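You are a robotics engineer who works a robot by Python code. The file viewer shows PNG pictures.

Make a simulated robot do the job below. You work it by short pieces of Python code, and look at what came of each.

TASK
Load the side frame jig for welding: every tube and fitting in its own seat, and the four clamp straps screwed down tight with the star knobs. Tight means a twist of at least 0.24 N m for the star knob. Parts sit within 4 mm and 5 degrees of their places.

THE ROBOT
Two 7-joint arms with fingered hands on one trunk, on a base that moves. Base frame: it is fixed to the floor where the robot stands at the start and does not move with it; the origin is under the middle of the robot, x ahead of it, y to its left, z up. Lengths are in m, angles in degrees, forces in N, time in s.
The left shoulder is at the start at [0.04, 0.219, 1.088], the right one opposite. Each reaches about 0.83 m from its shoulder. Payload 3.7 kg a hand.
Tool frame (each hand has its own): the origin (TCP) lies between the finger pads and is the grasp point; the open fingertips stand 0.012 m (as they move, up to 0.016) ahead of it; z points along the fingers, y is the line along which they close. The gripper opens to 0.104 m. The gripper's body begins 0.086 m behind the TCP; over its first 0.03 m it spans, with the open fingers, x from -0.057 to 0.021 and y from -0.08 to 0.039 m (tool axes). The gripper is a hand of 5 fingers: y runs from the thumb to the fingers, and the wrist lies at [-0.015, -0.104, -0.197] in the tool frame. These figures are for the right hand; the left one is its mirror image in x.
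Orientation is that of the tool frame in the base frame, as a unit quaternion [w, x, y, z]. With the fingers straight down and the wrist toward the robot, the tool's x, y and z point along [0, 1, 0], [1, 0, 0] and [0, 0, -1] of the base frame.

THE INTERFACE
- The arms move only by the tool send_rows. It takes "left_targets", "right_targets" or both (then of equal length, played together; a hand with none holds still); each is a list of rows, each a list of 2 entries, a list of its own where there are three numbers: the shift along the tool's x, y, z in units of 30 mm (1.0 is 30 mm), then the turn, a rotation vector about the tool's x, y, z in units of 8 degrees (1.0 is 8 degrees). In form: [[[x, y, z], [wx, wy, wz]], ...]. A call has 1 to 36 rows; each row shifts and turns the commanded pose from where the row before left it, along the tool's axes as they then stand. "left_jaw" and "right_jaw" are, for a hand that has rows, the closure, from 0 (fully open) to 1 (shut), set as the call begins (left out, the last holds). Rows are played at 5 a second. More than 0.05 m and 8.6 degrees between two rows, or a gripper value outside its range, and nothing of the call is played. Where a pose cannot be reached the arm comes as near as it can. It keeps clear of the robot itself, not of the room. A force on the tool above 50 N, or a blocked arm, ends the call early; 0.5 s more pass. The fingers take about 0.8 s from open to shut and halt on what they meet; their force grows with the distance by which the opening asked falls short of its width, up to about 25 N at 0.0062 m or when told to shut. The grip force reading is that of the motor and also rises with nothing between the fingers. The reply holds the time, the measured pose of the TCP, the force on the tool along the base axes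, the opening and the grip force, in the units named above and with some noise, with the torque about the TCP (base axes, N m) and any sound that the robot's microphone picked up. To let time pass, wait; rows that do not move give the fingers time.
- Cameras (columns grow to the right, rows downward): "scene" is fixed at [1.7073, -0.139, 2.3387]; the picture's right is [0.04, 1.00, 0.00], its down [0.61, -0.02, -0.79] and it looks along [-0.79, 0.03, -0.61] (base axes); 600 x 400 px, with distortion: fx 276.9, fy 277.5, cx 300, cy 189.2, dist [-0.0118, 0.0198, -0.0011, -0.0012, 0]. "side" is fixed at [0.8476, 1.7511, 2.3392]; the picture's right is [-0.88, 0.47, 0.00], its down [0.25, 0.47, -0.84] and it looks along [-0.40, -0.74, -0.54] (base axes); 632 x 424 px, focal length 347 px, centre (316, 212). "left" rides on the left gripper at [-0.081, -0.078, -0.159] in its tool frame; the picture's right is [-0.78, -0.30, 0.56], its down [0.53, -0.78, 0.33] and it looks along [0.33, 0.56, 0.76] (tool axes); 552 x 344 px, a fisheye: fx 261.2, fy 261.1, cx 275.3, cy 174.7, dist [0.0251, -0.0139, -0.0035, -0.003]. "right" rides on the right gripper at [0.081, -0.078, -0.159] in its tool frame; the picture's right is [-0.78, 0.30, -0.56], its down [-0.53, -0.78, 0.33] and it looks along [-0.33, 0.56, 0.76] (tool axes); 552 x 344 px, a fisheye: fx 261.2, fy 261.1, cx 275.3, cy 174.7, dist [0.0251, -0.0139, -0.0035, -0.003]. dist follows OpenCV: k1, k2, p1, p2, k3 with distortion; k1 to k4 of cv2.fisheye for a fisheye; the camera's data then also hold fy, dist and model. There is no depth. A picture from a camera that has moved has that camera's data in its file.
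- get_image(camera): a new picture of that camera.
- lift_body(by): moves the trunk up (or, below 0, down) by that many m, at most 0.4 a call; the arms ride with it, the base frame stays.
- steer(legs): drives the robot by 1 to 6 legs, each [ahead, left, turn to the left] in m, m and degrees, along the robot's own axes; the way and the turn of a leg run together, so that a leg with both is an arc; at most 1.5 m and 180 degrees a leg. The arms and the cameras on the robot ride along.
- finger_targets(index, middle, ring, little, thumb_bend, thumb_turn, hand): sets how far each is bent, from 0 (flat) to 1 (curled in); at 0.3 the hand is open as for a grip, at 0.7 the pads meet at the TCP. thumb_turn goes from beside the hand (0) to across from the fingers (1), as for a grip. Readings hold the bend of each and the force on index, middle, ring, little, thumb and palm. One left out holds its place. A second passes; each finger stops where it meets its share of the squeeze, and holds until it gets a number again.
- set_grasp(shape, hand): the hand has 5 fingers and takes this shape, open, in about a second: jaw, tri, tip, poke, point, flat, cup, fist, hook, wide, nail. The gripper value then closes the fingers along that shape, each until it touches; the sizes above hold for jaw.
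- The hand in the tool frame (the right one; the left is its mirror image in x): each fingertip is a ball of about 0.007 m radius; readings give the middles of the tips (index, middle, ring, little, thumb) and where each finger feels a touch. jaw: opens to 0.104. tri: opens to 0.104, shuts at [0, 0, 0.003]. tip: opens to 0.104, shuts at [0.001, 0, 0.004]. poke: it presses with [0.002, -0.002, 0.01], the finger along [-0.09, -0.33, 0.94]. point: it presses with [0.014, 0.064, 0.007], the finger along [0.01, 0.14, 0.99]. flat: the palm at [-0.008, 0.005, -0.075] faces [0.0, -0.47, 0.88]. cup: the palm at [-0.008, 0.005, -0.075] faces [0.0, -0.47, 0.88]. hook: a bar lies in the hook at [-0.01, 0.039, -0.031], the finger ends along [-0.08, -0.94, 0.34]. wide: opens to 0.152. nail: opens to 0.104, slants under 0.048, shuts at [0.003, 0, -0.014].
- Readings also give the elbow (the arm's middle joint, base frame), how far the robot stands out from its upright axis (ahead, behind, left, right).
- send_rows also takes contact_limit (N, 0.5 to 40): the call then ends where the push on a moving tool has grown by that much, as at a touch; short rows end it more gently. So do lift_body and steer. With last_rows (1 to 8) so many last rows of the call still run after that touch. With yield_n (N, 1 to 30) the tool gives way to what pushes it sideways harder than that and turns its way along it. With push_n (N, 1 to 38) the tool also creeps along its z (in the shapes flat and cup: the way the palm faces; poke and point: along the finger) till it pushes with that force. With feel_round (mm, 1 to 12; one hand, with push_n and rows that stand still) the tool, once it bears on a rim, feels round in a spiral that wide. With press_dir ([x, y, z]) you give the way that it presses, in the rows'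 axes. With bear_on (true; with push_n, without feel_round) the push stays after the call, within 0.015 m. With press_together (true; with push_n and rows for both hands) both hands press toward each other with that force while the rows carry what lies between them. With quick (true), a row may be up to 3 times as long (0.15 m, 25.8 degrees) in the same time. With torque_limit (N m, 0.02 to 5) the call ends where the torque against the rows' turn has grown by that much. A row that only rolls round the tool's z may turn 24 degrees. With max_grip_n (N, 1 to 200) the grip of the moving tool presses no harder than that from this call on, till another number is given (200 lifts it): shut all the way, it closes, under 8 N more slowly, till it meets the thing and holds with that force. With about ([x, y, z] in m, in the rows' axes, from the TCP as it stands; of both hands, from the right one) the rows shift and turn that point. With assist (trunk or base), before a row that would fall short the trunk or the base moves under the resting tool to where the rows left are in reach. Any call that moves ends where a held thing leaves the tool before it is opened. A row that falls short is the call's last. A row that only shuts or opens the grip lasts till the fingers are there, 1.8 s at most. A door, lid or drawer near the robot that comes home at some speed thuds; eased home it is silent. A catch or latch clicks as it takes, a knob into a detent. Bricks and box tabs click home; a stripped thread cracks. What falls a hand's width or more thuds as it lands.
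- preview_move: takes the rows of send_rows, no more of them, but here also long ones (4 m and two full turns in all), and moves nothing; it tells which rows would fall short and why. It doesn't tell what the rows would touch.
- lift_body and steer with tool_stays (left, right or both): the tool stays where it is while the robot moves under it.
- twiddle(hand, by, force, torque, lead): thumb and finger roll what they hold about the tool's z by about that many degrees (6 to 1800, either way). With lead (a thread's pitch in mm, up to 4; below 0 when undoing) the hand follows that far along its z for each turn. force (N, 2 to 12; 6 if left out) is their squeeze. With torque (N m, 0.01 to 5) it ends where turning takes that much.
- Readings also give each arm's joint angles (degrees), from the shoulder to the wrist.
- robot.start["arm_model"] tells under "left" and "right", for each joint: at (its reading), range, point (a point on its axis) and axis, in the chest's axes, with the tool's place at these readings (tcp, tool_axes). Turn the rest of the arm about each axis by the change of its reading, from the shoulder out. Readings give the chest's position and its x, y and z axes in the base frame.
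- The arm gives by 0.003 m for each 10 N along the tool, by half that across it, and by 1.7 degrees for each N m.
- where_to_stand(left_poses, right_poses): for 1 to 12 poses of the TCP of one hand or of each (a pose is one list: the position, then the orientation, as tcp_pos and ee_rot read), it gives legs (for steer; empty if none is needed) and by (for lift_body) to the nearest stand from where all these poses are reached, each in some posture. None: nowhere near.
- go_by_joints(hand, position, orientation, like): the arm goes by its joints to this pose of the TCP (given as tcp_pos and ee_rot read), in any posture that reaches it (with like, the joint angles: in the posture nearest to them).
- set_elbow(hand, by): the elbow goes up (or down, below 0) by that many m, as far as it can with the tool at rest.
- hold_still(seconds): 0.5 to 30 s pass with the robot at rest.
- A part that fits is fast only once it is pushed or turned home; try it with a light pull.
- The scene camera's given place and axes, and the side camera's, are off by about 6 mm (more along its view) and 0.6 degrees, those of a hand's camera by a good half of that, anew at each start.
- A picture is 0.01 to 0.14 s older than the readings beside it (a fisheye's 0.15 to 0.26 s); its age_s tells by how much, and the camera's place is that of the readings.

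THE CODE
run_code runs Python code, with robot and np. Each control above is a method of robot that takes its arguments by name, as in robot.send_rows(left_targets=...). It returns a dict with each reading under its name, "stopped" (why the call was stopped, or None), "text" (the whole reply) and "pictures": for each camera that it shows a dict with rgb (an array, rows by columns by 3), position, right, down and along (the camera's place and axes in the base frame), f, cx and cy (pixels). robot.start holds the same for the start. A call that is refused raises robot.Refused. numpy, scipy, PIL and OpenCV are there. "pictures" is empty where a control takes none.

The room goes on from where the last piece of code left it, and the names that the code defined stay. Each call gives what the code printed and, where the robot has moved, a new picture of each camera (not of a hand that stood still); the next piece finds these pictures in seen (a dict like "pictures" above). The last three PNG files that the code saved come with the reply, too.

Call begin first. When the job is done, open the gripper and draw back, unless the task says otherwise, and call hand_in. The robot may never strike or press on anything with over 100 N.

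Request:
begin()

```text
The code runs in /workdir/runs/start0.
clock: 0.0
left_tcp_pos: [0.5292, 0.3081, 1.1676]
left_ee_rot: [0.0, 0.707, 0.707, 0.0]
left_wrist_force: [0.3, 0.3, -0.6]
left_torque: [-0.01, 0.03, 0.0]
left_opening: 0.1036
left_grip_force: 0.1
left_shape: jaw
left_bend: [0.3, 0.3, 0.3, 0.3, 0.3, 0.97]
left_finger forces: [0.0, 0.0, 0.1, 0.1, 0.1, 0.0]
left_fingertips: [[-0.0058, 0.0577, 0.0025], [0.0108, 0.0587, 0.004], [0.028, 0.0599, -0.0003], [0.0427, 0.0577, -0.0185], [0.0, -0.0596, 0.0016]]
left_joint angles: [93.8, 40.0, -35.1, 83.3, 58.4, -115.3, 23.6]
left_elbow: [0.289, 0.4151, 1.1205]
right_tcp_pos: [0.4962, -0.1433, 1.1287]
right_ee_rot: [0.0, 0.707, 0.707, 0.0]
right_wrist_force: [-0.1, 0.6, 0.5]
right_torque: [0.01, 0.02, -0.04]
right_opening: 0.1035
right_grip_force: 0.1
right_shape: jaw
right_bend: [0.3, 0.3, 0.3, 0.3, 0.3, 0.97]
right_finger forces: [0.0, 0.0, 0.0, 0.0, 0.1, 0.1]
right_fingertips: [[0.0052, 0.0572, 0.0034], [-0.0107, 0.0588, 0.0037], [-0.0284, 0.0594, -0.0001], [-0.0431, 0.057, -0.0192], [-0.0002, -0.0581, 0.0012]]
right_joint angles: [102.3, 33.8, -59.2, 98.6, 71.4, -108.3, 56.3]
right_elbow: [0.3071, -0.3825, 1.1563]
trunk travel left (down, up): [-0.325, 0.146]
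robot x, y, heading: [0.0032, 0.0009, 0.0]
stands out: [0.605, 0.386, 0.492, 0.457]
chest position: [0.003, 0.0008, 1.0879]
chest axes: [[1.0, 0.0, -0.0022], [0.0, 1.0, -0.0005], [0.0022, 0.0005, 1.0]]
at 0 s; pictures: scene, right, left, side
```

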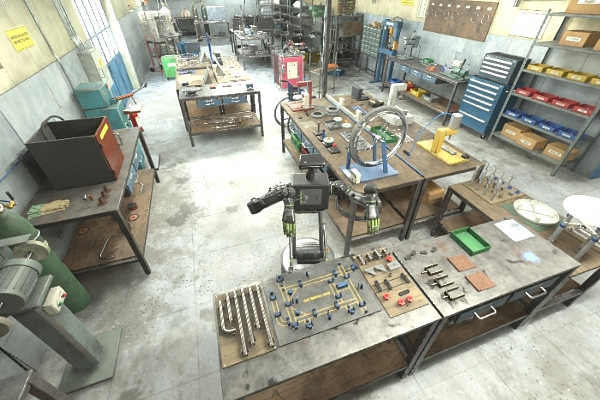

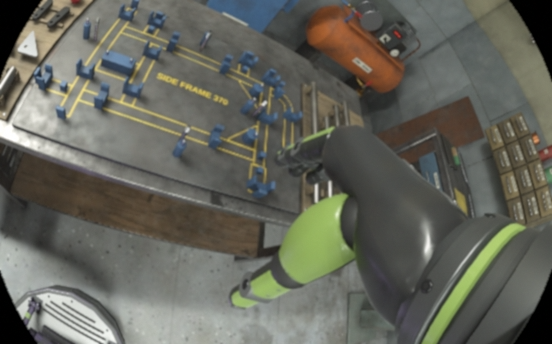

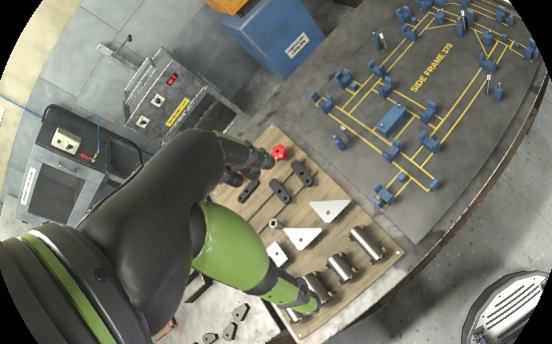

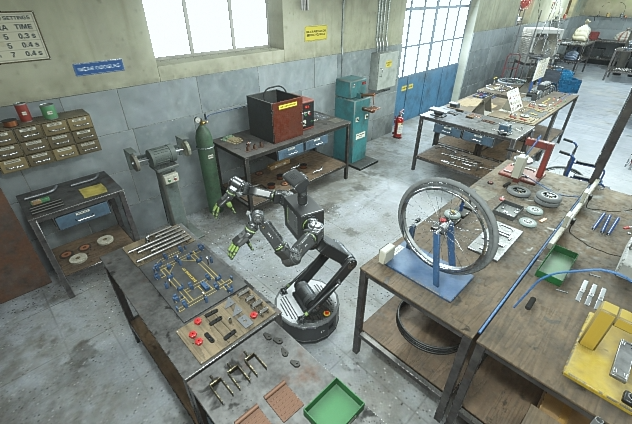

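```python
import numpy as np, cv2, json, os, time
from PIL import Image
print(robot.start.keys())
P=robot.start['pictures']
for k,v in P.items():
    print(k,{a:(b if a!='rgb' else b.shape) for a,b in v.items()})
print(robot.start['arm_model'])
def save(img,name,scale=1,crop=None):
    im=Image.fromarray(np.asarray(img).astype(np.uint8))
    if crop: im=im.crop(crop)
    if scale!=1: im=im.resize((int(im.width*scale),int(im.height*scale)),Image.LANCZOS)
    im.save(name)
save(P['scene']['rgb'],'a.png',5,(200,230,460,380))
save(P['right']['rgb'],'b.png',3,(0,0,400,260))
save(P['left']['rgb'],'c.png',3,(180,0,552,344))
print(os.getcwd(), os.listdir('.'))
```

```text
dict_keys(['stopped', 'text', 'clock', 'left_tcp_pos', 'left_ee_rot', 'left_wrist_force', 'left_torque', 'left_opening', 'left_grip_force', 'left_shape', 'left_bend', 'left_finger forces', 'left_fingertips', 'left_joint angles', 'left_elbow', 'right_tcp_pos', 'right_ee_rot', 'right_wrist_force', 'right_torque', 'right_opening', 'right_grip_force', 'right_shape', 'right_bend', 'right_finger forces', 'right_fingertips', 'right_joint angles', 'right_elbow', 'trunk travel left (down, up)', 'robot x, y, heading', 'stands out', 'chest position', 'chest axes', 'pictures', 'arm_model'])
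scene {'position': array([ 1.7073, -0.139 ,  2.3387]), 'right': array([0.0355, 0.9994, 0.    ]), 'down': array([ 0.6105, -0.0217, -0.7917]), 'along': array([-0.7912,  0.0281, -0.6109]), 'f': 276.9, 'cx': 300.0, 'cy': 189.2, 'fy': 277.5, 'dist': array([-0.0118,  0.0198, -0.0011, -0.0012,  0.    ]), 'model': 'radial', 'age_s': 0.09, 'rgb': (400, 600, 3)}
right {'position': array([ 0.4183, -0.0623,  1.2876]), 'right': array([ 0.2969, -0.7771,  0.555 ]), 'down': array([-0.7791, -0.5332, -0.3296]), 'along': array([ 0.5521, -0.3345, -0.7638]), 'f': 261.2, 'cx': 275.3, 'cy': 174.7, 'fy': 261.1, 'dist': array([ 0.0251, -0.0139, -0.0035, -0.003 ]), 'model': 'fisheye', 'age_s': 0.246, 'rgb': (344, 552, 3)}
left {'position': array([0.4505, 0.2278, 1.3265]), 'right': array([-0.2958, -0.7758, -0.5572]), 'down': array([-0.7776,  0.5345, -0.3313]), 'along': array([ 0.5548,  0.3353, -0.7615]), 'f': 261.2, 'cx': 275.3, 'cy': 174.7, 'fy': 261.1, 'dist': array([ 0.0251, -0.0139, -0.0035, -0.003 ]), 'model': 'fisheye', 'age_s': 0.231, 'rgb': (344, 552, 3)}
side {'position': array([0.8476, 1.7511, 2.3392]), 'right': array([-0.8814,  0.4724,  0.    ]), 'down': array([ 0.2536,  0.4732, -0.8437]), 'along': array([-0.3986, -0.7436, -0.5368]), 'f': 347.1, 'cx': 316.0, 'cy': 212.0, 'age_s': 0.077, 'rgb': (424, 632, 3)}
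{'left': {'at': [93.77, 40.01, -35.13, 83.26, 58.37, -115.33, 23.63], 'range': [[-66.0, 170.0], [-23.0, 147.0], [-147.0, 147.0], [2.0, 144.0], [-164.0, 164.0], [-115.0, 115.0], [-172.0, 172.0]], 'point': [[0.0376, 0.15, 0.0008], [0.0376, 0.2186, 0.0008], [0.1103, 0.2797, 0.0058], [0.2862, 0.4137, 0.0342], [0.3383, 0.3935, 0.1121], [0.4181, 0.3213, 0.2796], [0.4513, 0.3213, 0.2358]], 'axis': [[0.0, -1.0, -0.0005], [-0.0679, -0.0005, 0.9977], [-0.7642, -0.6429, -0.0524], [0.5637, -0.6261, -0.5387], [-0.401, 0.3627, -0.8412], [-0.3193, -0.916, -0.2428], [-0.6045, -0.0005, 0.7966]], 'slides': [False, False, False, False, False, False, False], 'tcp': [0.5232, 0.3064, 0.0827], 'tool_axes': [[-0.0001, 1.0, 0.0005], [1.0, 0.0001, 0.0033], [0.0033, 0.0005, -1.0]]}, 'right': {'at': [102.27, 33.77, -59.16, 98.63, 71.37, -108.35, 56.3], 'range': [[-66.0, 170.0], [-23.0, 147.0], [-147.0, 147.0], [2.0, 144.0], [-164.0, 164.0], [-115.0, 115.0], [-172.0, 172.0]], 'point': [[0.0376, -0.1512, 0.0006], [0.0376, -0.2197, 0.0006], [0.1148, -0.2726, 0.0175], [0.3022, -0.3818, 0.0692], [0.3409, -0.3167, 0.1279], [0.3867, -0.1597, 0.2414], [0.4199, -0.1596, 0.1975]], 'axis': [[0.0, -1.0, -0.0005], [0.2147, 0.0005, -0.9767], [0.8119, -0.5559, 0.1782], [-0.4627, -0.4266, 0.7771], [0.2301, 0.7888, 0.57], [0.6635, -0.5556, 0.501], [0.6033, 0.0013, -0.7975]], 'slides': [False, False, False, False, False, False, False], 'tcp': [0.4915, -0.1444, 0.0444], 'tool_axes': [[0.0001, 1.0, 0.0016], [1.0, -0.0001, 0.0019], [0.0019, 0.0016, -1.0]]}}
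/workdir/runs/start0 ['now.json', '.link', '.new', 'a.png', '.mark', 'c.png', '.shown', 'printed.txt', 'pics', 'b.png']
at 0 s; pictures: a.png, b.png, c.png
```

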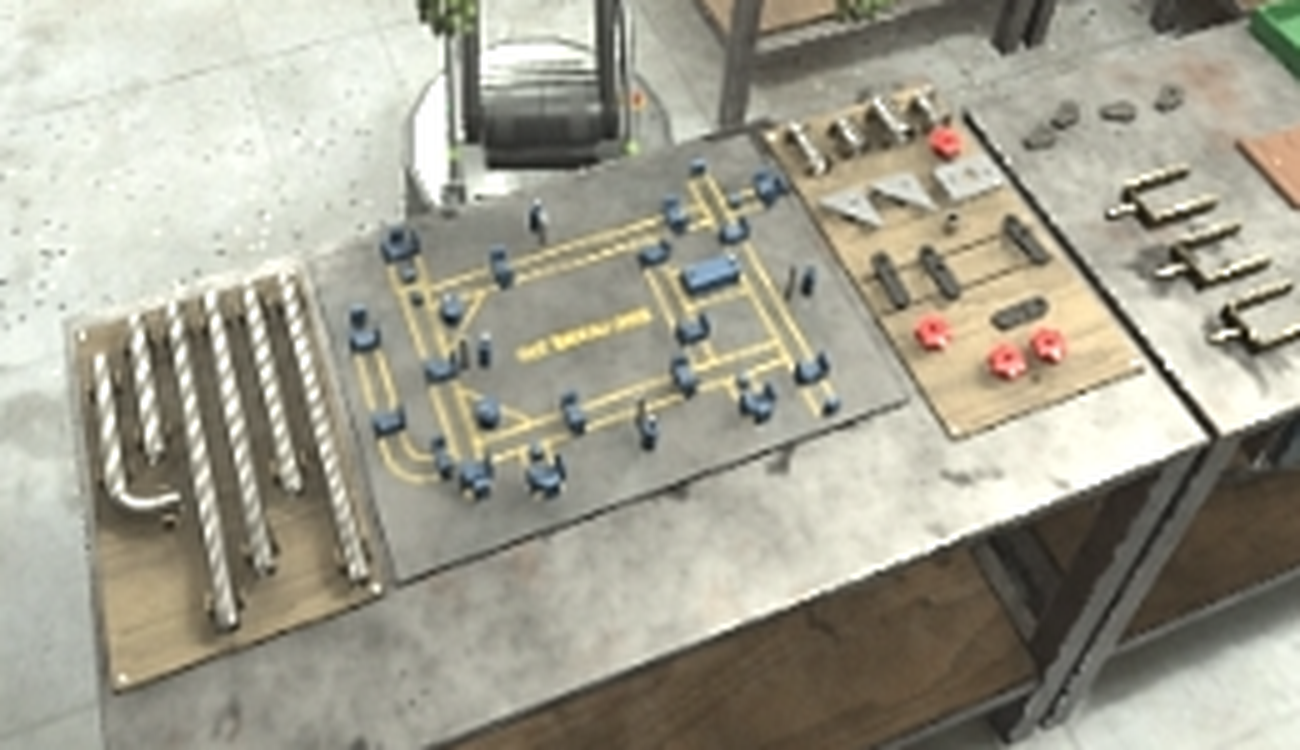

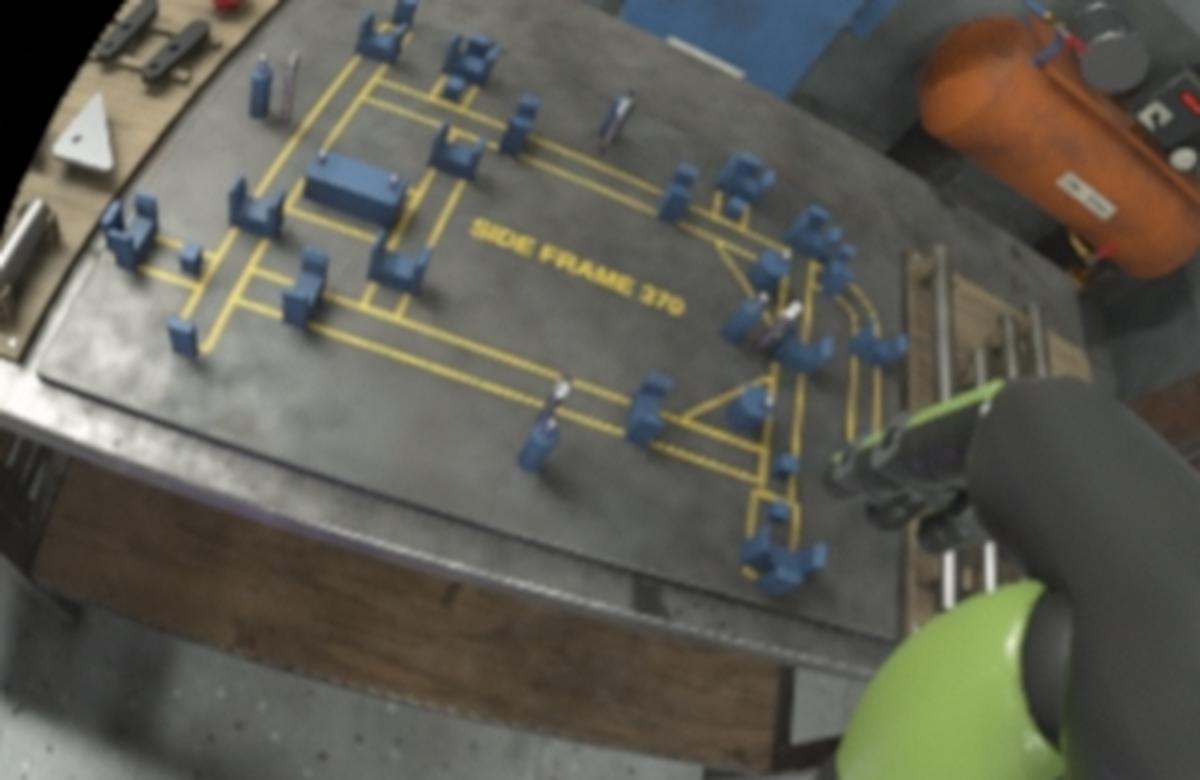

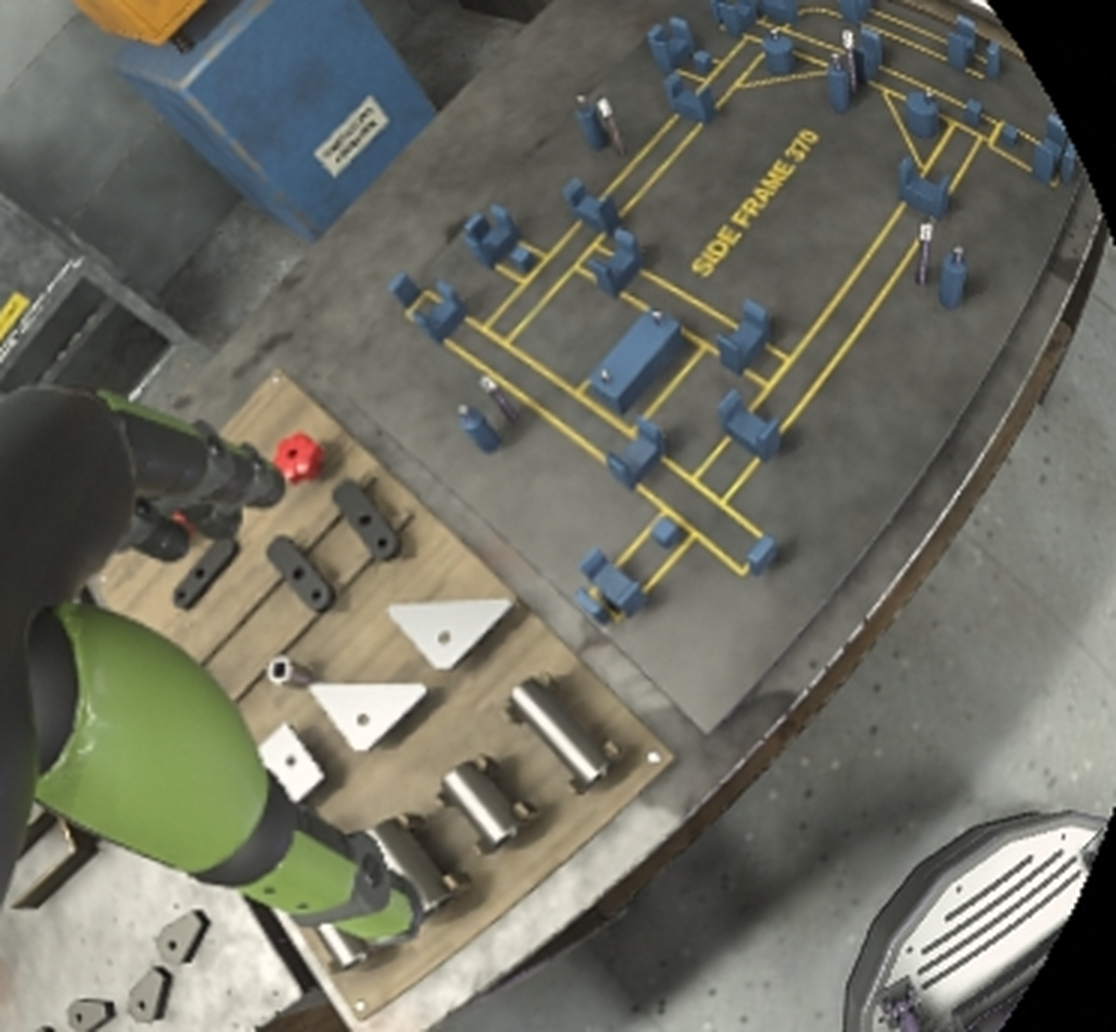

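```python
lib = r'''
import numpy as np, cv2, pickle, time
from PIL import Image, ImageDraw
from scipy.spatial.transform import Rotation as Rot
np.set_printoptions(precision=4,suppress=True,linewidth=150)
def save(img,name,scale=1,crop=None):
    im=Image.fromarray(np.clip(np.asarray(img),0,255).astype(np.uint8))
    if crop: im=im.crop(crop)
    if scale!=1: im=im.resize((int(im.width*scale),int(im.height*scale)),Image.LANCZOS)
    im.save(name)
def camR(c):
    M=np.array([c['right'],c['down'],c['along']],float).T
    u,s,vt=np.linalg.svd(M); return u@vt
def proj(c,X):
    X=np.asarray(X,float); sh=X.shape[:-1]
    p=(X.reshape(-1,3)-c['position'])@camR(c)
    fx=c['f']; fy=c.get('fy',fx)
    if c.get('model')=='fisheye':
        r=np.hypot(p[:,0],p[:,1]); th=np.arctan2(r,p[:,2]); k=c['dist']
        t2=th*th
        td=th*(1+t2*(k[0]+t2*(k[1]+t2*(k[2]+t2*k[3]))))
        td=np.where(th>1.25,10,td)
        s=td/np.maximum(r,1e-12); x=p[:,0]*s; y=p[:,1]*s
    else:
        x=p[:,0]/p[:,2]; y=p[:,1]/p[:,2]
        if 'dist' in c:
            k1,k2,p1,p2,k3=c['dist']; r2=x*x+y*y; g=1+k1*r2+k2*r2*r2+k3*r2**3
            x,y=x*g+2*p1*x*y+p2*(r2+2*x*x), y*g+p1*(r2+2*y*y)+2*p2*x*y
    return np.stack([fx*x+c['cx'],fy*y+c['cy']],-1).reshape(sh+(2,))
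def ray(c,uv):
    uv=np.asarray(uv,float); sh=uv.shape[:-1]; uv=uv.reshape(-1,2)
    fx=c['f']; fy=c.get('fy',fx)
    x=(uv[:,0]-c['cx'])/fx; y=(uv[:,1]-c['cy'])/fy
    if c.get('model')=='fisheye':
        td=np.hypot(x,y); th=td.copy(); k=c['dist']
        for i in range(20):
            t2=th*th; th=td/(1+t2*(k[0]+t2*(k[1]+t2*(k[2]+t2*k[3]))))
        s=np.sin(th)/np.maximum(td,1e-12); d=np.stack([x*s,y*s,np.cos(th)],-1)
    else:
        if 'dist' in c:
            k1,k2,p1,p2,k3=c['dist']; x0,y0=x.copy(),y.copy()
            for i in range(20):
                r2=x*x+y*y; g=1+k1*r2+k2*r2*r2+k3*r2**3
                x,y=(x0-2*p1*x*y-p2*(r2+2*x*x))/g,(y0-p1*(r2+2*y*y)-2*p2*x*y)/g
        d=np.stack([x,y,np.ones_like(x)],-1); d/=np.linalg.norm(d,axis=1)[:,None]
    return (d@camR(c).T).reshape(sh+(3,))
def onz(c,uv,z):
    d=ray(c,uv); t=(z-c['position'][2])/d[...,2]
    return c['position']+d*t[...,None]
def tri(obs):
    A=np.zeros((3,3)); b=np.zeros(3)
    for c,uv in obs:
        d=ray(c,uv); M=np.eye(3)-np.outer(d,d); A+=M; b+=M@c['position']
    X=np.linalg.solve(A,b)
    return X,[np.round(proj(c,X)-np.array(uv),1) for c,uv in obs]
def q2R(q): return Rot.from_quat([q[1],q[2],q[3],q[0]]).as_matrix()
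def R2q(R):
    q=Rot.from_matrix(R).as_quat(); return [float(q[3]),float(q[0]),float(q[1]),float(q[2])]
def Rz(a): return Rot.from_euler('z',a,degrees=True).as_matrix()
def Rx(a): return Rot.from_euler('x',a,degrees=True).as_matrix()
def Ry(a): return Rot.from_euler('y',a,degrees=True).as_matrix()
RD=np.array([[0,1,0],[1,0,0],[0,0,-1.]])
'''
open('lib.py','w').write(lib); exec(lib)
L=P['left']; R_=P['right']; S=P['scene']
def lp(x,y): return (180+(x+.5)/3-.5,(y+.5)/3-.5)
def rp(x,y): return ((x+.5)/3-.5,(y+.5)/3-.5)
def sp(x,y): return (200+(x+.5)/5-.5,230+(y+.5)/5-.5)
print(tri([(L,lp(708,733)),(R_,rp(40,375)),(S,sp(757,130))]))
print(tri([(L,lp(654,757)),(R_,rp(12,343)),(S,sp(768,133))]))
print(tri([(L,lp(724,502)),(R_,rp(237,299))]))
print(tri([(L,lp(695,477)),(R_,rp(254,269))]))
print(tri([(L,lp(487,327)),(R_,rp(379,80))]))
print(tri([(L,lp(886,93)),(R_,rp(773,378))]))
for p in [(757,130),(908,402),(400,582),(312,262),(115,692),(72,325),(955,437),(1145,370)]:
    print(onz(S,sp(*p),0.85))
```

```text
(array([0.51  , 0.2442, 0.8398]), [array([-3.6,  1. ]), array([0.7, 0.4]), array([-0.8, -0.3])])
(array([0.5126, 0.2718, 0.8415]), [array([ 0.3, -0.7]), array([3.1, 2.1]), array([ 1.1, -0.9])])
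(array([0.6196, 0.1586, 0.8603]), [array([-0. , -0.1]), array([-0.,  0.])])
(array([0.6429, 0.1648, 0.8612]), [array([0.1, 0.3]), array([ 0.2, -0.2])])
(array([0.8332, 0.2213, 0.8616]), [array([0.3, 0.7]), array([ 0.5, -0.6])])
(array([ 0.8025, -0.1635,  0.867 ]), [array([-0.3, -0.7]), array([-0.5,  0.5])])
[0.5208 0.2466 0.85  ]
[0.9079 0.3479 0.85  ]
[ 1.0785 -0.22    0.85  ]
[ 0.7023 -0.3367  0.85  ]
[ 1.1678 -0.4907  0.85  ]
[ 0.7776 -0.6135  0.85  ]
[0.9498 0.3891 0.85  ]
[0.8799 0.6307 0.85  ]
at 0 s; pictures: none, as the robot has not moved
```

```python
lib2=r'''
A0=17.0
def J2W(p): return np.asarray(p,float)@Rz(A0).T
def W2J(p): return np.asarray(p,float)@Rz(A0)
def ortho(c,u0,u1,v0,v1,z,res=0.001,grid=0.05,name=None,marks=None):
    # picture: up=+u, left=+v
    us=np.arange(u1,u0,-res); vs=np.arange(v1,v0,-res)
    U,V=np.meshgrid(us,vs,indexing='ij')
    X=J2W(np.stack([U,V,np.full_like(U,z)],-1))
    uv=proj(c,X).astype(np.float32)
    im=cv2.remap(np.ascontiguousarray(c['rgb']).astype(np.uint8),uv[...,0],uv[...,1],cv2.INTER_CUBIC)
    if grid:
        ov=im.copy()
        for u in np.arange(np.ceil(u0/grid)*grid,u1,grid):
            y=int(round((u1-u)/res)); cv2.line(ov,(0,y),(im.shape[1],y),(0,255,255),1)
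        for v in np.arange(np.ceil(v0/grid)*grid,v1,grid):
            x=int(round((v1-v)/res)); cv2.line(ov,(x,0),(x,im.shape[0]),(0,255,255),1)
        im=cv2.addWeighted(ov,0.3,im,0.7,0)
        for u in np.arange(np.ceil(u0/grid)*grid,u1,grid):
            y=int(round((u1-u)/res)); cv2.putText(im,'%.0f'%(u*1000),(2,y-2),0,0.4,(255,0,255),1,cv2.LINE_AA)
        for v in np.arange(np.ceil(v0/grid)*grid,v1,grid):
            x=int(round((v1-v)/res)); cv2.putText(im,'%.0f'%(v*1000),(x+2,12),0,0.4,(255,0,255),1,cv2.LINE_AA)
    if marks is not None:
        for m in marks:
            x=int(round((v1-m[1])/res)); y=int(round((u1-m[0])/res)); cv2.drawMarker(im,(x,y),(255,0,0),cv2.MARKER_CROSS,9,1)
    if name: save(im,name)
    return im
'''
open('lib2.py','w').write(lib2); exec(lib2)
ortho(L,0.5,1.05,-0.55,0.42,0.86,0.0008,name='a.png')
ortho(S,0.4,1.2,-0.9,0.5,0.855,0.001,name='b.png')
save(P['side']['rgb'],'c.png',4,(90,160,400,400))
```

```text
at 0 s; pictures: a.png, b.png, c.png
```

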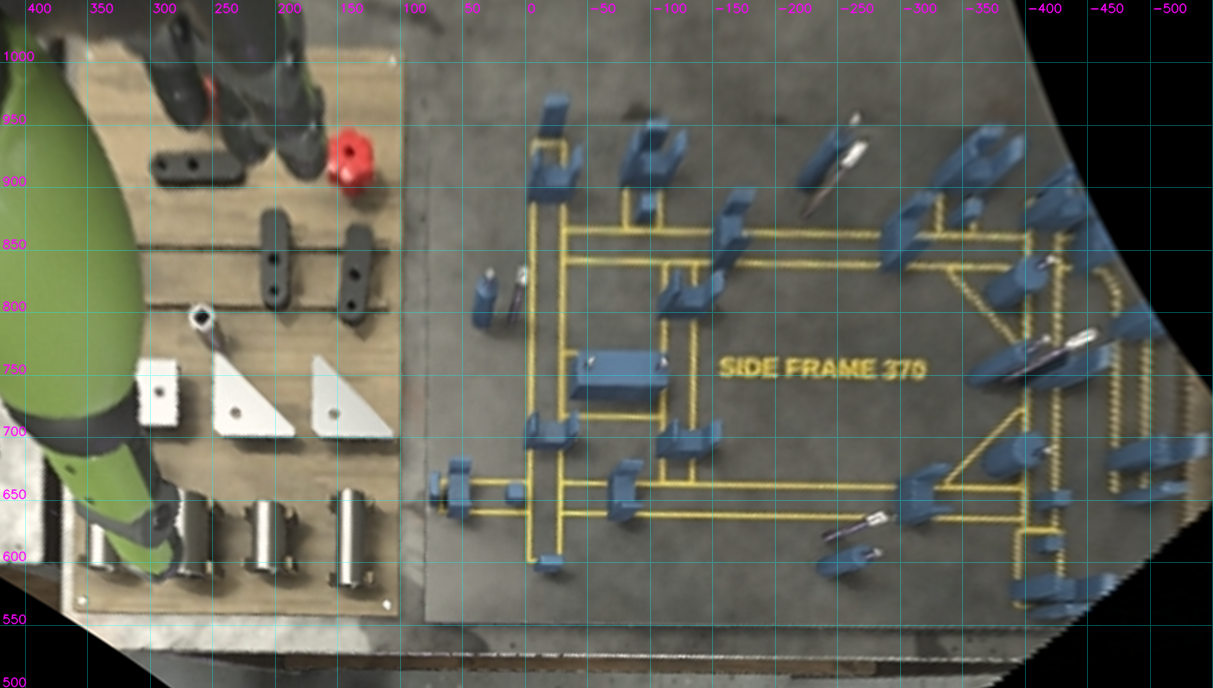

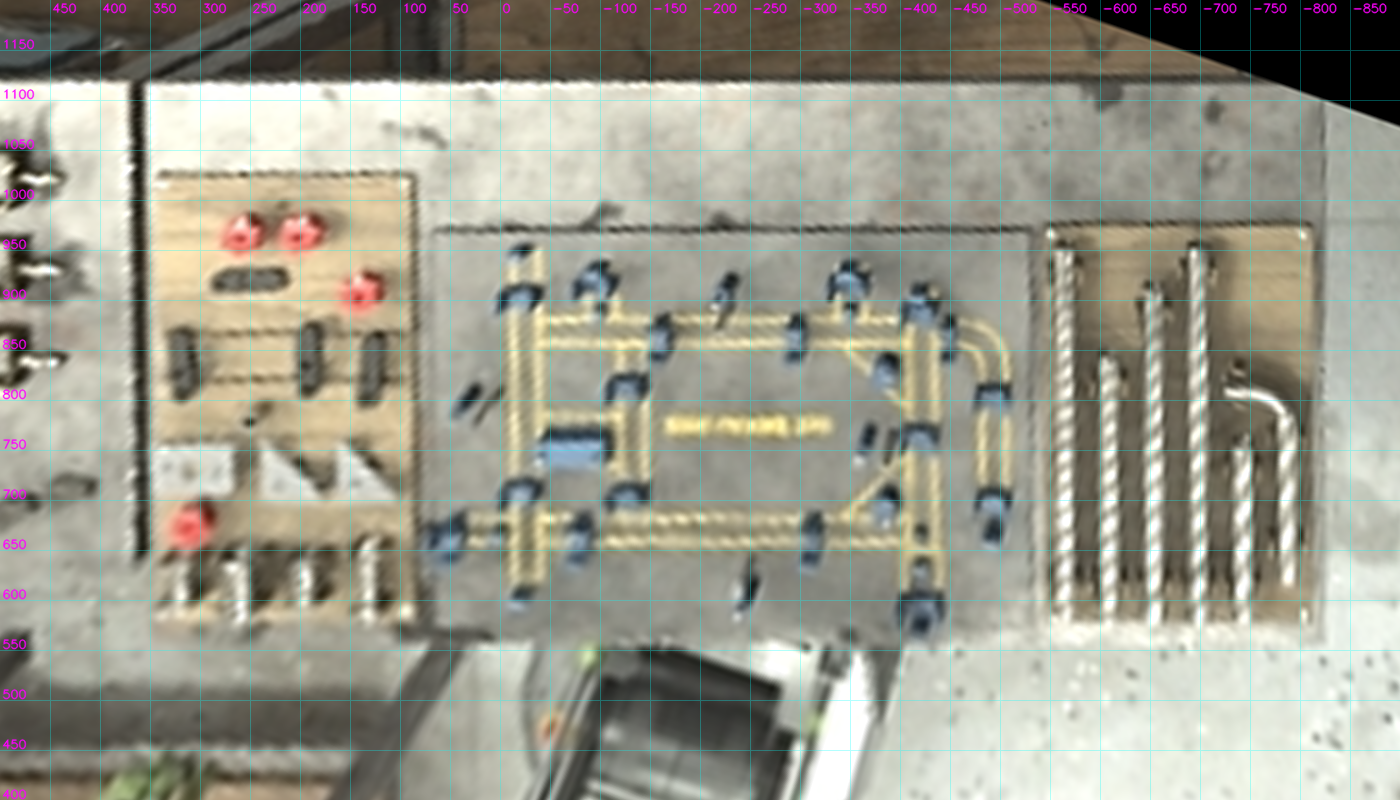

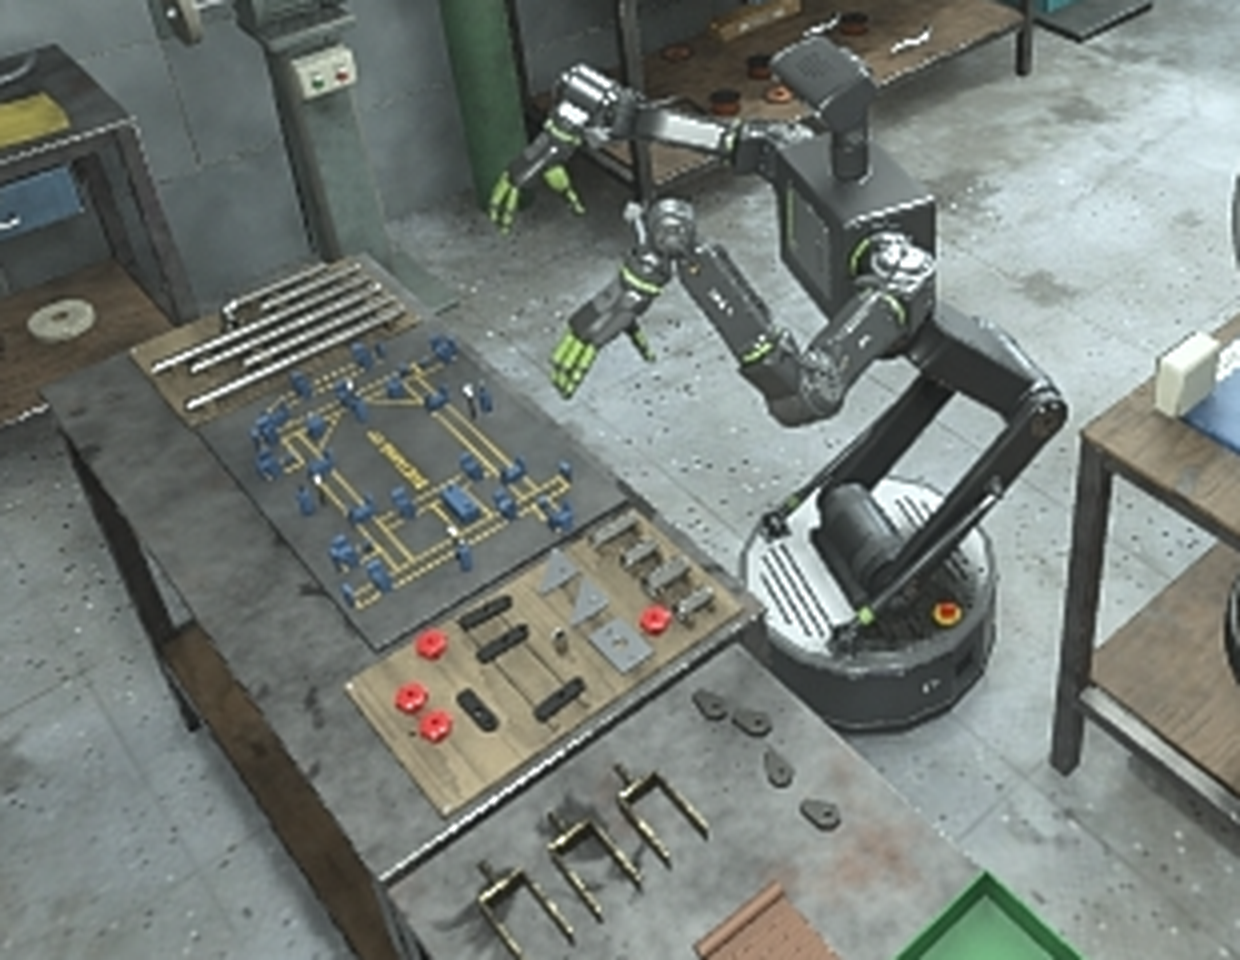

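```python
lib3=r'''
LAST={}
def upd(r):
    LAST.update({k:v for k,v in r.items() if k!='pictures'}); return r
def pose(h,r=None):
    r=r or LAST
    return np.array(r[h+'_tcp_pos'],float), q2R(r[h+'_ee_rot'])
def brief(h,r=None):
    r=r or LAST
    p,R=pose(h,r)
    Rj=Rz(A0).T@R
    yaw=np.degrees(np.arctan2(Rj[1,1],Rj[0,1])); tilt=np.degrees(np.arccos(np.clip(-R[2,2],-1,1)))
    print(h,'J',np.round(W2J(p)*1000,1),'yaw %.1f tilt %.1f'%(yaw,tilt),'F',r[h+'_wrist_force'],'T',r[h+'_torque'],'open',r[h+'_opening'],'grip',r[h+'_grip_force'],'stop',r.get('stopped'),'t',r['clock'])
def mkrows(p0,R0,p1,R1,step=0.025,astep=6,ease=True,nmin=1):
    d=np.linalg.norm(p1-p0); rv=Rot.from_matrix(R0.T@R1).as_rotvec(); a=np.degrees(np.linalg.norm(rv))
    n=max(nmin,int(np.ceil(max(d/step,a/astep)-1e-6)))
    if ease and n>=3:
        w=np.array([.35,.7]+[1]*(n-2)+[.7,.35])
    else: w=np.ones(n)
    s=np.concatenate([[0],np.cumsum(w)/w.sum()])
    rows=[]
    for i in range(len(w)):
        Ra=R0@Rot.from_rotvec(rv*s[i]).as_matrix()
        rows.append([list(map(float,Ra.T@(p1-p0)*(s[i+1]-s[i])/0.03)),list(map(float,np.degrees(rv*(s[i+1]-s[i]))/8))])
    return rows
ZR=[[0,0,0],[0,0,0]]
def send(h,rows,jaw=None,**kw):
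    r=None
    for i in range(0,len(rows),36):
        a={h+'_targets':rows[i:i+36]}
        if jaw is not None: a[h+'_jaw']=float(jaw)
        r=upd(robot.send_rows(**a,**kw))
        if r['stopped']: print('STOPPED:',r['stopped']); break
    return r
def JR(yaw=0,tx=0,ty=0):
    # fingers down, tool y turned by yaw from +u; then tilt about the tool's x and y
    return Rz(A0+yaw)@RD@Rx(tx)@Ry(ty)
def mv(h,pj,R=None,step=0.025,astep=6,jaw=None,**kw):
    p0,R0=pose(h); R1=R0 if R is None else R
    return send(h,mkrows(p0,R0,J2W(pj),R1,step,astep),jaw,**kw)
def pv(h,pj,R=None):
    p0,R0=pose(h); R1=R0 if R is None else R
    rows=mkrows(p0,R0,J2W(pj),R1,0.045,8)
    return robot.preview_move(**{h+'_targets':rows[:36]})['text']
def still(t=0.5): return upd(robot.hold_still(seconds=t))
'''
open('lib3.py','w').write(lib3); exec(lib3)
upd(robot.start)
r=upd(robot.lift_body(by=0.12)); print(r['text'])
r=upd(robot.steer(legs=[[0,0,17.0]])); print(r['text'])
for i in range(5):
    r=still(); print(r['left_tcp_pos'],r['left_ee_rot'],r['robot x, y, heading'])
g=robot.get_image(camera='left'); print(g.keys()); print(g['text'])
```

```text
clock: 2.1
left_tcp_pos: [0.527, 0.3086, 1.2865]
left_ee_rot: [0.001, 0.707, 0.707, -0.001]
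left_wrist_force: [-0.4, 0.0, -1.2]
left_torque: [0.0, -0.01, -0.01]
left_opening: 0.1036
left_grip_force: 0.0
left_shape: jaw
left_bend: [0.3, 0.3, 0.3, 0.3, 0.3, 0.97]
left_finger forces: [0.1, 0.0, 0.0, 0.1, 0.0, 0.0]
left_fingertips: [[-0.0058, 0.0577, 0.0025], [0.0108, 0.0587, 0.004], [0.028, 0.0599, -0.0003], [0.0427, 0.0577, -0.0185], [0.0, -0.0596, 0.0016]]
left_joint angles: [93.8, 40.1, -35.1, 83.5, 58.6, -115.5, 23.8]
left_elbow: [0.2881, 0.4158, 1.2395]
right_tcp_pos: [0.497, -0.1431, 1.248]
right_ee_rot: [-0.001, 0.707, 0.707, 0.0]
right_wrist_force: [-0.3, 0.2, -0.1]
right_torque: [-0.01, 0.0, 0.0]
right_opening: 0.1035
right_grip_force: 0.1
right_shape: jaw
right_bend: [0.3, 0.3, 0.3, 0.3, 0.3, 0.97]
right_finger forces: [0.0, 0.0, 0.0, 0.0, 0.0, 0.0]
right_fingertips: [[0.0052, 0.0572, 0.0034], [-0.0107, 0.0588, 0.0037], [-0.0284, 0.0594, -0.0001], [-0.0431, 0.057, -0.0192], [-0.0002, -0.0581, 0.0012]]
right_joint angles: [102.3, 33.8, -59.0, 98.8, 71.4, -108.6, 56.4]
right_elbow: [0.3042, -0.3816, 1.2786]
trunk travel left (down, up): [-0.445, 0.026]
robot x, y, heading: [0.0032, 0.0009, 0.0]
stands out: [0.604, 0.31, 0.493, 0.457]
chest position: [0.0044, 0.0007, 1.2072]
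chest axes: [[1.0, 0.0, -0.003], [0.0, 1.0, -0.0005], [0.003, 0.0005, 1.0]]
clock: 3.3
left_tcp_pos: [0.4121, 0.4503, 1.2877]
left_ee_rot: [0.0, 0.594, 0.805, -0.001]
left_wrist_force: [-0.2, 0.4, -0.5]
left_torque: [-0.03, -0.01, -0.04]
left_opening: 0.1036
left_grip_force: 0.0
left_shape: jaw
left_bend: [0.3, 0.3, 0.3, 0.3, 0.3, 0.97]
left_finger forces: [0.0, 0.0, 0.0, 0.0, 0.1, 0.0]
left_fingertips: [[-0.0058, 0.0577, 0.0025], [0.0108, 0.0587, 0.004], [0.028, 0.0599, -0.0003], [0.0427, 0.0577, -0.0185], [0.0, -0.0596, 0.0016]]
left_joint angles: [93.8, 40.1, -35.0, 83.5, 58.6, -115.5, 23.9]
left_elbow: [0.153, 0.484, 1.2416]
right_tcp_pos: [0.5162, 0.0103, 1.2493]
right_ee_rot: [-0.001, 0.593, 0.805, -0.002]
right_wrist_force: [-0.4, 0.5, 0.8]
right_torque: [-0.05, -0.05, 0.02]
right_opening: 0.1035
right_grip_force: 0.0
right_shape: jaw
right_bend: [0.3, 0.3, 0.3, 0.3, 0.3, 0.97]
right_finger forces: [0.0, 0.0, 0.0, 0.0, 0.0, 0.1]
right_fingertips: [[0.0052, 0.0572, 0.0034], [-0.0107, 0.0588, 0.0037], [-0.0284, 0.0594, -0.0001], [-0.0431, 0.057, -0.0192], [-0.0002, -0.0581, 0.0012]]
right_joint angles: [102.4, 33.7, -59.0, 98.7, 71.5, -108.6, 56.3]
right_elbow: [0.4072, -0.2759, 1.2766]
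trunk travel left (down, up): [-0.444, 0.027]
robot x, y, heading: [-0.0015, 0.0031, 17.2]
stands out: [0.604, 0.311, 0.494, 0.455]
chest position: [0.0017, 0.0028, 1.2079]
chest axes: [[0.9556, 0.2947, -0.0026], [-0.2947, 0.9556, -0.0018], [0.002, 0.0024, 1.0]]
[0.4135, 0.4496, 1.287] [0.0, 0.594, 0.804, -0.001] [-0.0015, 0.003, 17.2]
[0.4136, 0.4494, 1.2871] [0.0, 0.594, 0.804, -0.001] [-0.0015, 0.0031, 17.2]
[0.4135, 0.4494, 1.2872] [0.0, 0.594, 0.804, -0.001] [-0.0015, 0.0031, 17.2]
[0.4135, 0.4494, 1.2871] [0.0, 0.594, 0.804, -0.001] [-0.0015, 0.0031, 17.2]
[0.4136, 0.4494, 1.2871] [0.0, 0.594, 0.804, -0.001] [-0.0015, 0.0031, 17.2]
dict_keys(['stopped', 'text', 'taken', 'pictures'])
taken
at 6 s; pictures: scene, right, left, side
```

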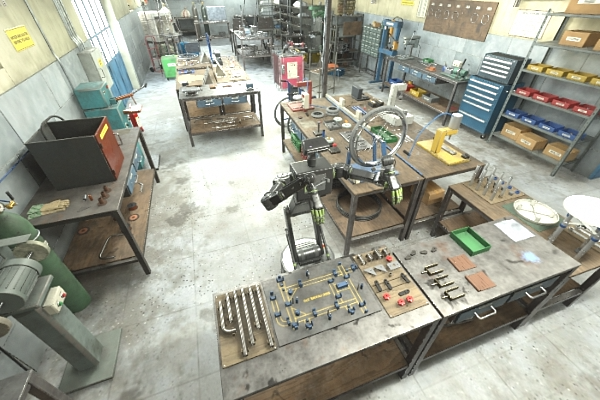

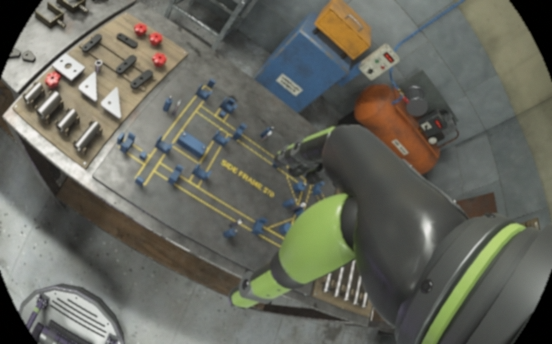

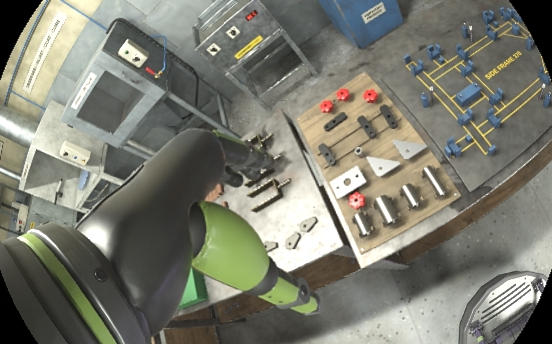

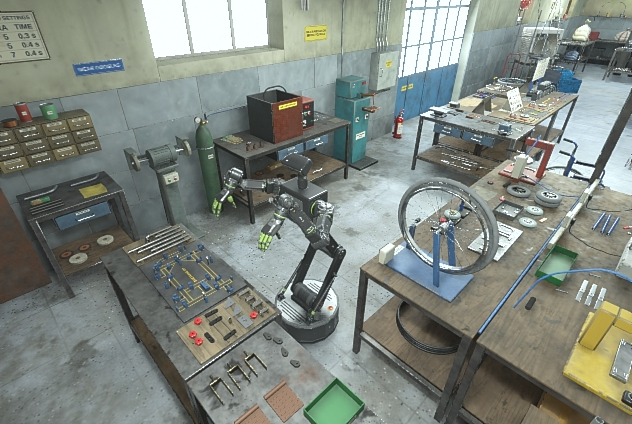

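```python
lib4=r'''
from scipy.optimize import least_squares
AM=robot.start['arm_model']
def fk(h,q,full=False):
    m=AM[h]; R=np.eye(3); t=np.zeros(3); pts=[]; axs=[]
    for i in range(7):
        a=np.array(m['axis'][i]); a=a/np.linalg.norm(a); p=np.array(m['point'][i])
        pts.append(R@p+t); axs.append(R@a)
        Ri=Rot.from_rotvec(a*np.radians(q[i]-m['at'][i])).as_matrix()
        t=t+R@(p-Ri@p); R=R@Ri
    T=np.array(m['tool_axes']).T
    if full: return R@np.array(m['tcp'])+t,R@T,np.array(pts),np.array(axs)
    return R@np.array(m['tcp'])+t,R@T
def chest(r=None):
    r=r or LAST
    return np.array(r['chest position']),np.array(r['chest axes']).T
def ik(h,pj,R,base=None,q0=None,margin=4):
    # base=(u,v,z[,heading]) of the chest in jig frame
    if base is None: cp,cR=chest()
    else: cp=J2W(base[:3]); cR=Rz(A0+(base[3] if len(base)>3 else 0))
    pt=cR.T@(J2W(pj)-cp); Rt=cR.T@R
    rg=np.array(AM[h]['range'])+np.array([margin,-margin])
    q=np.clip(np.array(q0 if q0 is not None else LAST[h+'_joint angles'],float),rg[:,0]+.1,rg[:,1]-.1)
    def f(q):
        p,Rr=fk(h,q); return np.concatenate([(p-pt)*1000,np.degrees(Rot.from_matrix(Rr@Rt.T).as_rotvec())*3])
    def jac(q):
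        p,Rr,pts,axs=fk(h,q,True)
        return np.vstack([np.cross(axs,p-pts).T*1000*np.pi/180,axs.T*3])
    s=least_squares(f,q,jac,bounds=(rg[:,0],rg[:,1]),max_nfev=60)
    return np.round(s.x,1),round(float(np.linalg.norm(s.fun)),2)
VIEWS=[]
def snap(h,tag='',wait=True):
    if wait: still(0.5)
    c=dict(robot.get_image(camera=h)['pictures'][h]); c['cam']=h; c['tag']=tag
    if h in('left','right'):
        c['tcp'],c['Rt']=pose(h); c['base']=list(LAST['robot x, y, heading']); c['q']=list(LAST[h+'_joint angles']); c['tips']=LAST[h+'_fingertips']
    c['id']=len(VIEWS); VIEWS.append(c); return c
def basej():
    x,y,hd=LAST['robot x, y, heading']; p=W2J([x,y,0]); return np.array([p[0],p[1],hd-A0])
def drive(u,v,hd=0,**kw):
    b=basej(); d=Rz(b[2]).T@np.array([u-b[0],v-b[1],0])
    r=upd(robot.steer(legs=[[float(d[0]),float(d[1]),float(hd-b[2])]],**kw)); print('base',basej(),r['stopped']); return r
'''
open('lib4.py','w').write(lib4); exec(lib4)
for h in ['left','right']:
    p,R=fk(h,LAST[h+'_joint angles']); cp,cR=chest(); print(cR@p+cp,pose(h)[0])
snap('left','far0'); snap('right','far0')
drive(0.19,-0.12)
print(LAST['stands out'])
for u in [0.58,0.7,0.8,0.9,0.96]:
    print(u,[ik('left',[u,0.1,0.89],JR(y))[1] for y in (-120,-90,-60,-30,0,30,60,90)])
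```

```text
[0.4111 0.4483 1.2892] [0.4136 0.4494 1.2871]
[0.5134 0.0086 1.2515] [0.5166 0.0103 1.2489]
base [ 0.1918 -0.1258 -0.1   ] None
[0.605, 0.31, 0.492, 0.457]
0.58 [0.99, 0.89, 3.49, 0.0, 0.37, 0.0, 19.74, 4.37]
0.7 [15.19, 1.72, 0.99, 0.85, 2.43, 0.55, 0.0, 0.0]
0.8 [21.57, 26.82, 15.05, 5.34, 0.53, 0.86, 9.21, 0.0]
0.9 [81.24, 53.3, 20.84, 25.86, 11.57, 8.36, 41.26, 34.71]
0.96 [117.91, 90.3, 58.74, 30.28, 47.04, 49.83, 41.48, 72.24]
at 9 s; pictures: scene, right, left, side
```

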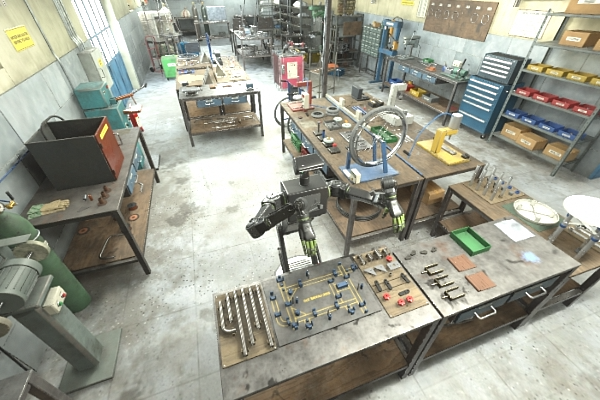

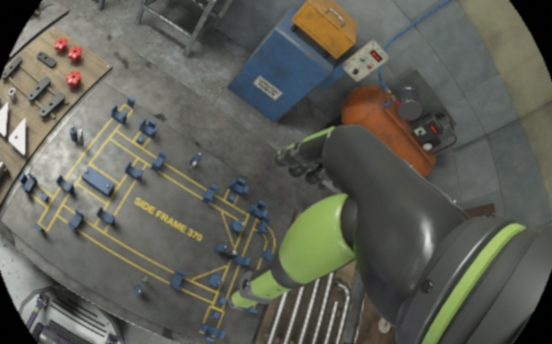

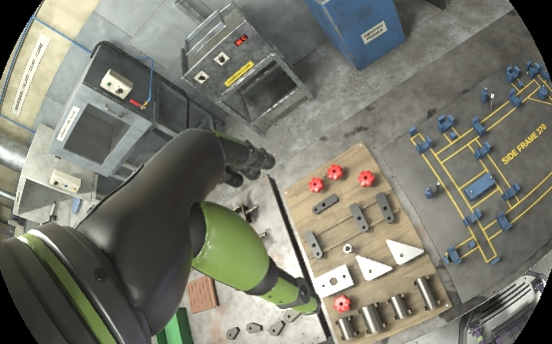

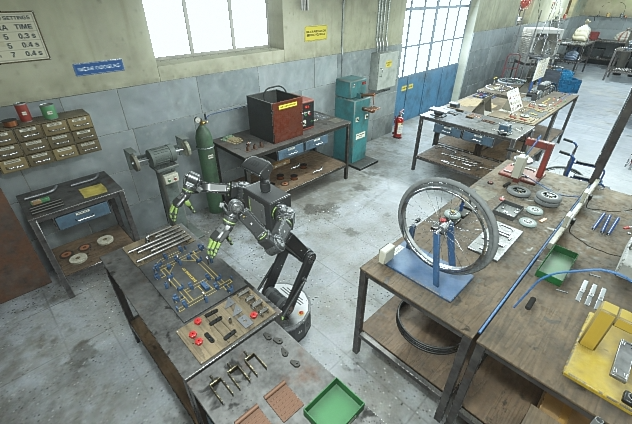

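```python
lib5=r'''
def _rod(a,t):
    K=np.array([[0,-a[2],a[1]],[a[2],0,-a[0]],[-a[1],a[0],0]]); return np.eye(3)+np.sin(t)*K+(1-np.cos(t))*K@K
_AX={h:[np.array(a)/np.linalg.norm(a) for a in AM[h]['axis']] for h in AM}
def fk(h,q,full=False):
    m=AM[h]; R=np.eye(3); t=np.zeros(3); pts=[]; axs=[]
    for i in range(7):
        a=_AX[h][i]; p=np.array(m['point'][i])
        pts.append(R@p+t); axs.append(R@a)
        Ri=_rod(a,np.radians(q[i]-m['at'][i]))
        t=t+R@(p-Ri@p); R=R@Ri
    T=np.array(m['tool_axes']).T
    if full: return R@np.array(m['tcp'])+t,R@T,np.array(pts),np.array(axs)
    return R@np.array(m['tcp'])+t,R@T
def ik(h,pj,R,base=None,q0=None,margin=2,it=60):
    if base is None: cp,cR=chest()
    else: cp=J2W(base[:3]); cR=Rz(A0+(base[3] if len(base)>3 else 0))
    pt=cR.T@(J2W(pj)-cp); Rt=cR.T@R
    rg=np.array(AM[h]['range'])+np.array([margin,-margin])
    q=np.clip(np.array(q0 if q0 is not None else LAST[h+'_joint angles'],float),rg[:,0],rg[:,1])
    for k in range(it):
        p,Rr,pts,axs=fk(h,q,True)
        e=np.concatenate([pt-p,cv2.Rodrigues(Rt@Rr.T)[0].ravel()*0.2]); en=np.linalg.norm(e)
        if en<1e-4: break
        if en>0.05: e*=0.05/en
        J=np.vstack([np.cross(axs,p-pts).T,axs.T*0.2]); free=np.ones(7,bool)
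        for j in range(3):
            Jf=J*free; dq=np.degrees(Jf.T@np.linalg.solve(Jf@Jf.T+np.eye(6)*(1e-5+0.02*min(en,0.05)),e))
            bad=((q<=rg[:,0]+1e-6)&(dq<0))|((q>=rg[:,1]-1e-6)&(dq>0))
            if not bad.any(): break
            free&=~bad
        q=np.clip(q+dq,rg[:,0],rg[:,1])
    return np.round(q,1),round(en*1000,1)
'''
open('lib5.py','w').write(lib5); exec(lib5)
yaws=(-150,-120,-90,-60,-30,0,30,60,90,120)
for zc in (1.207,1.10):
  for dv in (0.0,0.2):
    print('zc',zc,'dv',dv, yaws)
    for u in [0.58,0.7,0.8,0.9,0.96]:
        print(u,[float(ik('left',[u,dv,0.89],JR(y),base=[0.24,0,zc])[1]) for y in yaws])
print(ik('left',[0.8,0.2,0.89],JR(0),base=[0.24,0,1.2]))
print(ik('left',[0.8,0.2,0.89],JR(-90),base=[0.24,0,1.2]))
print(ik('left',[0.8,0.2,0.89],JR(90),base=[0.24,0,1.2]))
```

```text
zc 1.207 dv 0.0 (-150, -120, -90, -60, -30, 0, 30, 60, 90, 120)
0.58 [0.0, 0.0, 0.0, 0.0, 0.1, 0.0, 0.0, 0.0, 47.8, 46.6]
0.7 [0.0, 0.0, 0.0, 0.1, 0.0, 0.0, 0.0, 0.0, 0.0, 6.3]
0.8 [30.8, 2.8, 0.0, 0.0, 0.0, 0.0, 0.0, 0.1, 4.9, 31.2]
0.9 [112.1, 95.3, 32.8, 0.0, 0.0, 0.0, 0.1, 23.6, 62.2, 90.5]
0.96 [143.5, 113.3, 79.5, 39.0, 14.4, 10.6, 28.3, 61.4, 110.9, 136.6]
zc 1.207 dv 0.2 (-150, -120, -90, -60, -30, 0, 30, 60, 90, 120)
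0.58 [0.0, 0.0, 0.0, 0.0, 0.0, 4.9, 0.0, 0.0, 22.8, 74.3]
0.7 [0.1, 0.0, 0.0, 0.0, 0.0, 0.0, 0.0, 0.0, 0.0, 18.4]
0.8 [30.9, 0.0, 0.0, 0.0, 0.0, 0.0, 0.0, 0.0, 0.0, 0.0]
0.9 [83.8, 63.3, 28.8, 0.0, 0.0, 0.1, 0.0, 0.0, 13.5, 47.7]
0.96 [128.7, 106.0, 101.5, 45.8, 1.5, 0.0, 0.0, 18.4, 83.6, 108.0]
zc 1.1 dv 0.0 (-150, -120, -90, -60, -30, 0, 30, 60, 90, 120)
0.58 [0.0, 0.0, 0.0, 0.0, 0.0, 0.0, 0.0, 0.0, 0.0, 23.1]
0.7 [0.0, 0.0, 0.0, 0.0, 0.0, 0.0, 0.0, 0.0, 0.0, 0.0]
0.8 [24.4, 0.0, 0.0, 0.0, 0.0, 0.0, 0.1, 0.0, 0.0, 25.5]
0.9 [93.0, 66.2, 24.4, 0.1, 0.0, 0.0, 0.0, 15.9, 52.0, 91.4]
0.96 [149.0, 118.0, 66.3, 35.0, 6.3, 1.2, 26.8, 51.3, 91.3, 122.4]
zc 1.1 dv 0.2 (-150, -120, -90, -60, -30, 0, 30, 60, 90, 120)
0.58 [0.0, 0.0, 0.0, 0.0, 8.7, 27.7, 17.1, 0.1, 2.4, 35.3]
0.7 [0.0, 0.0, 0.0, 0.0, 0.0, 0.0, 0.0, 0.0, 0.0, 0.0]
0.8 [7.3, 0.0, 0.0, 0.0, 0.0, 0.0, 0.0, 0.1, 0.0, 0.0]
0.9 [88.1, 85.6, 22.1, 0.0, 0.0, 0.0, 0.0, 0.0, 5.9, 67.8]
0.96 [134.2, 111.0, 96.0, 27.7, 0.0, 0.0, 0.0, 9.8, 61.8, 84.4]
(array([ 45.9,  37.4, -48.2,  97.4,  32.1, -76.1,  43.3]), np.float64(0.0))
(array([ 57.3,  27.8, -40.2,  56.7,  84. , -88.8, -74.9]), np.float64(0.0))
(array([  73.3,   17.9,  -82.7,   65.7,   48.7, -112.2,  133.2]), np.float64(0.1))
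at 9 s; pictures: none, as the robot has not moved
```

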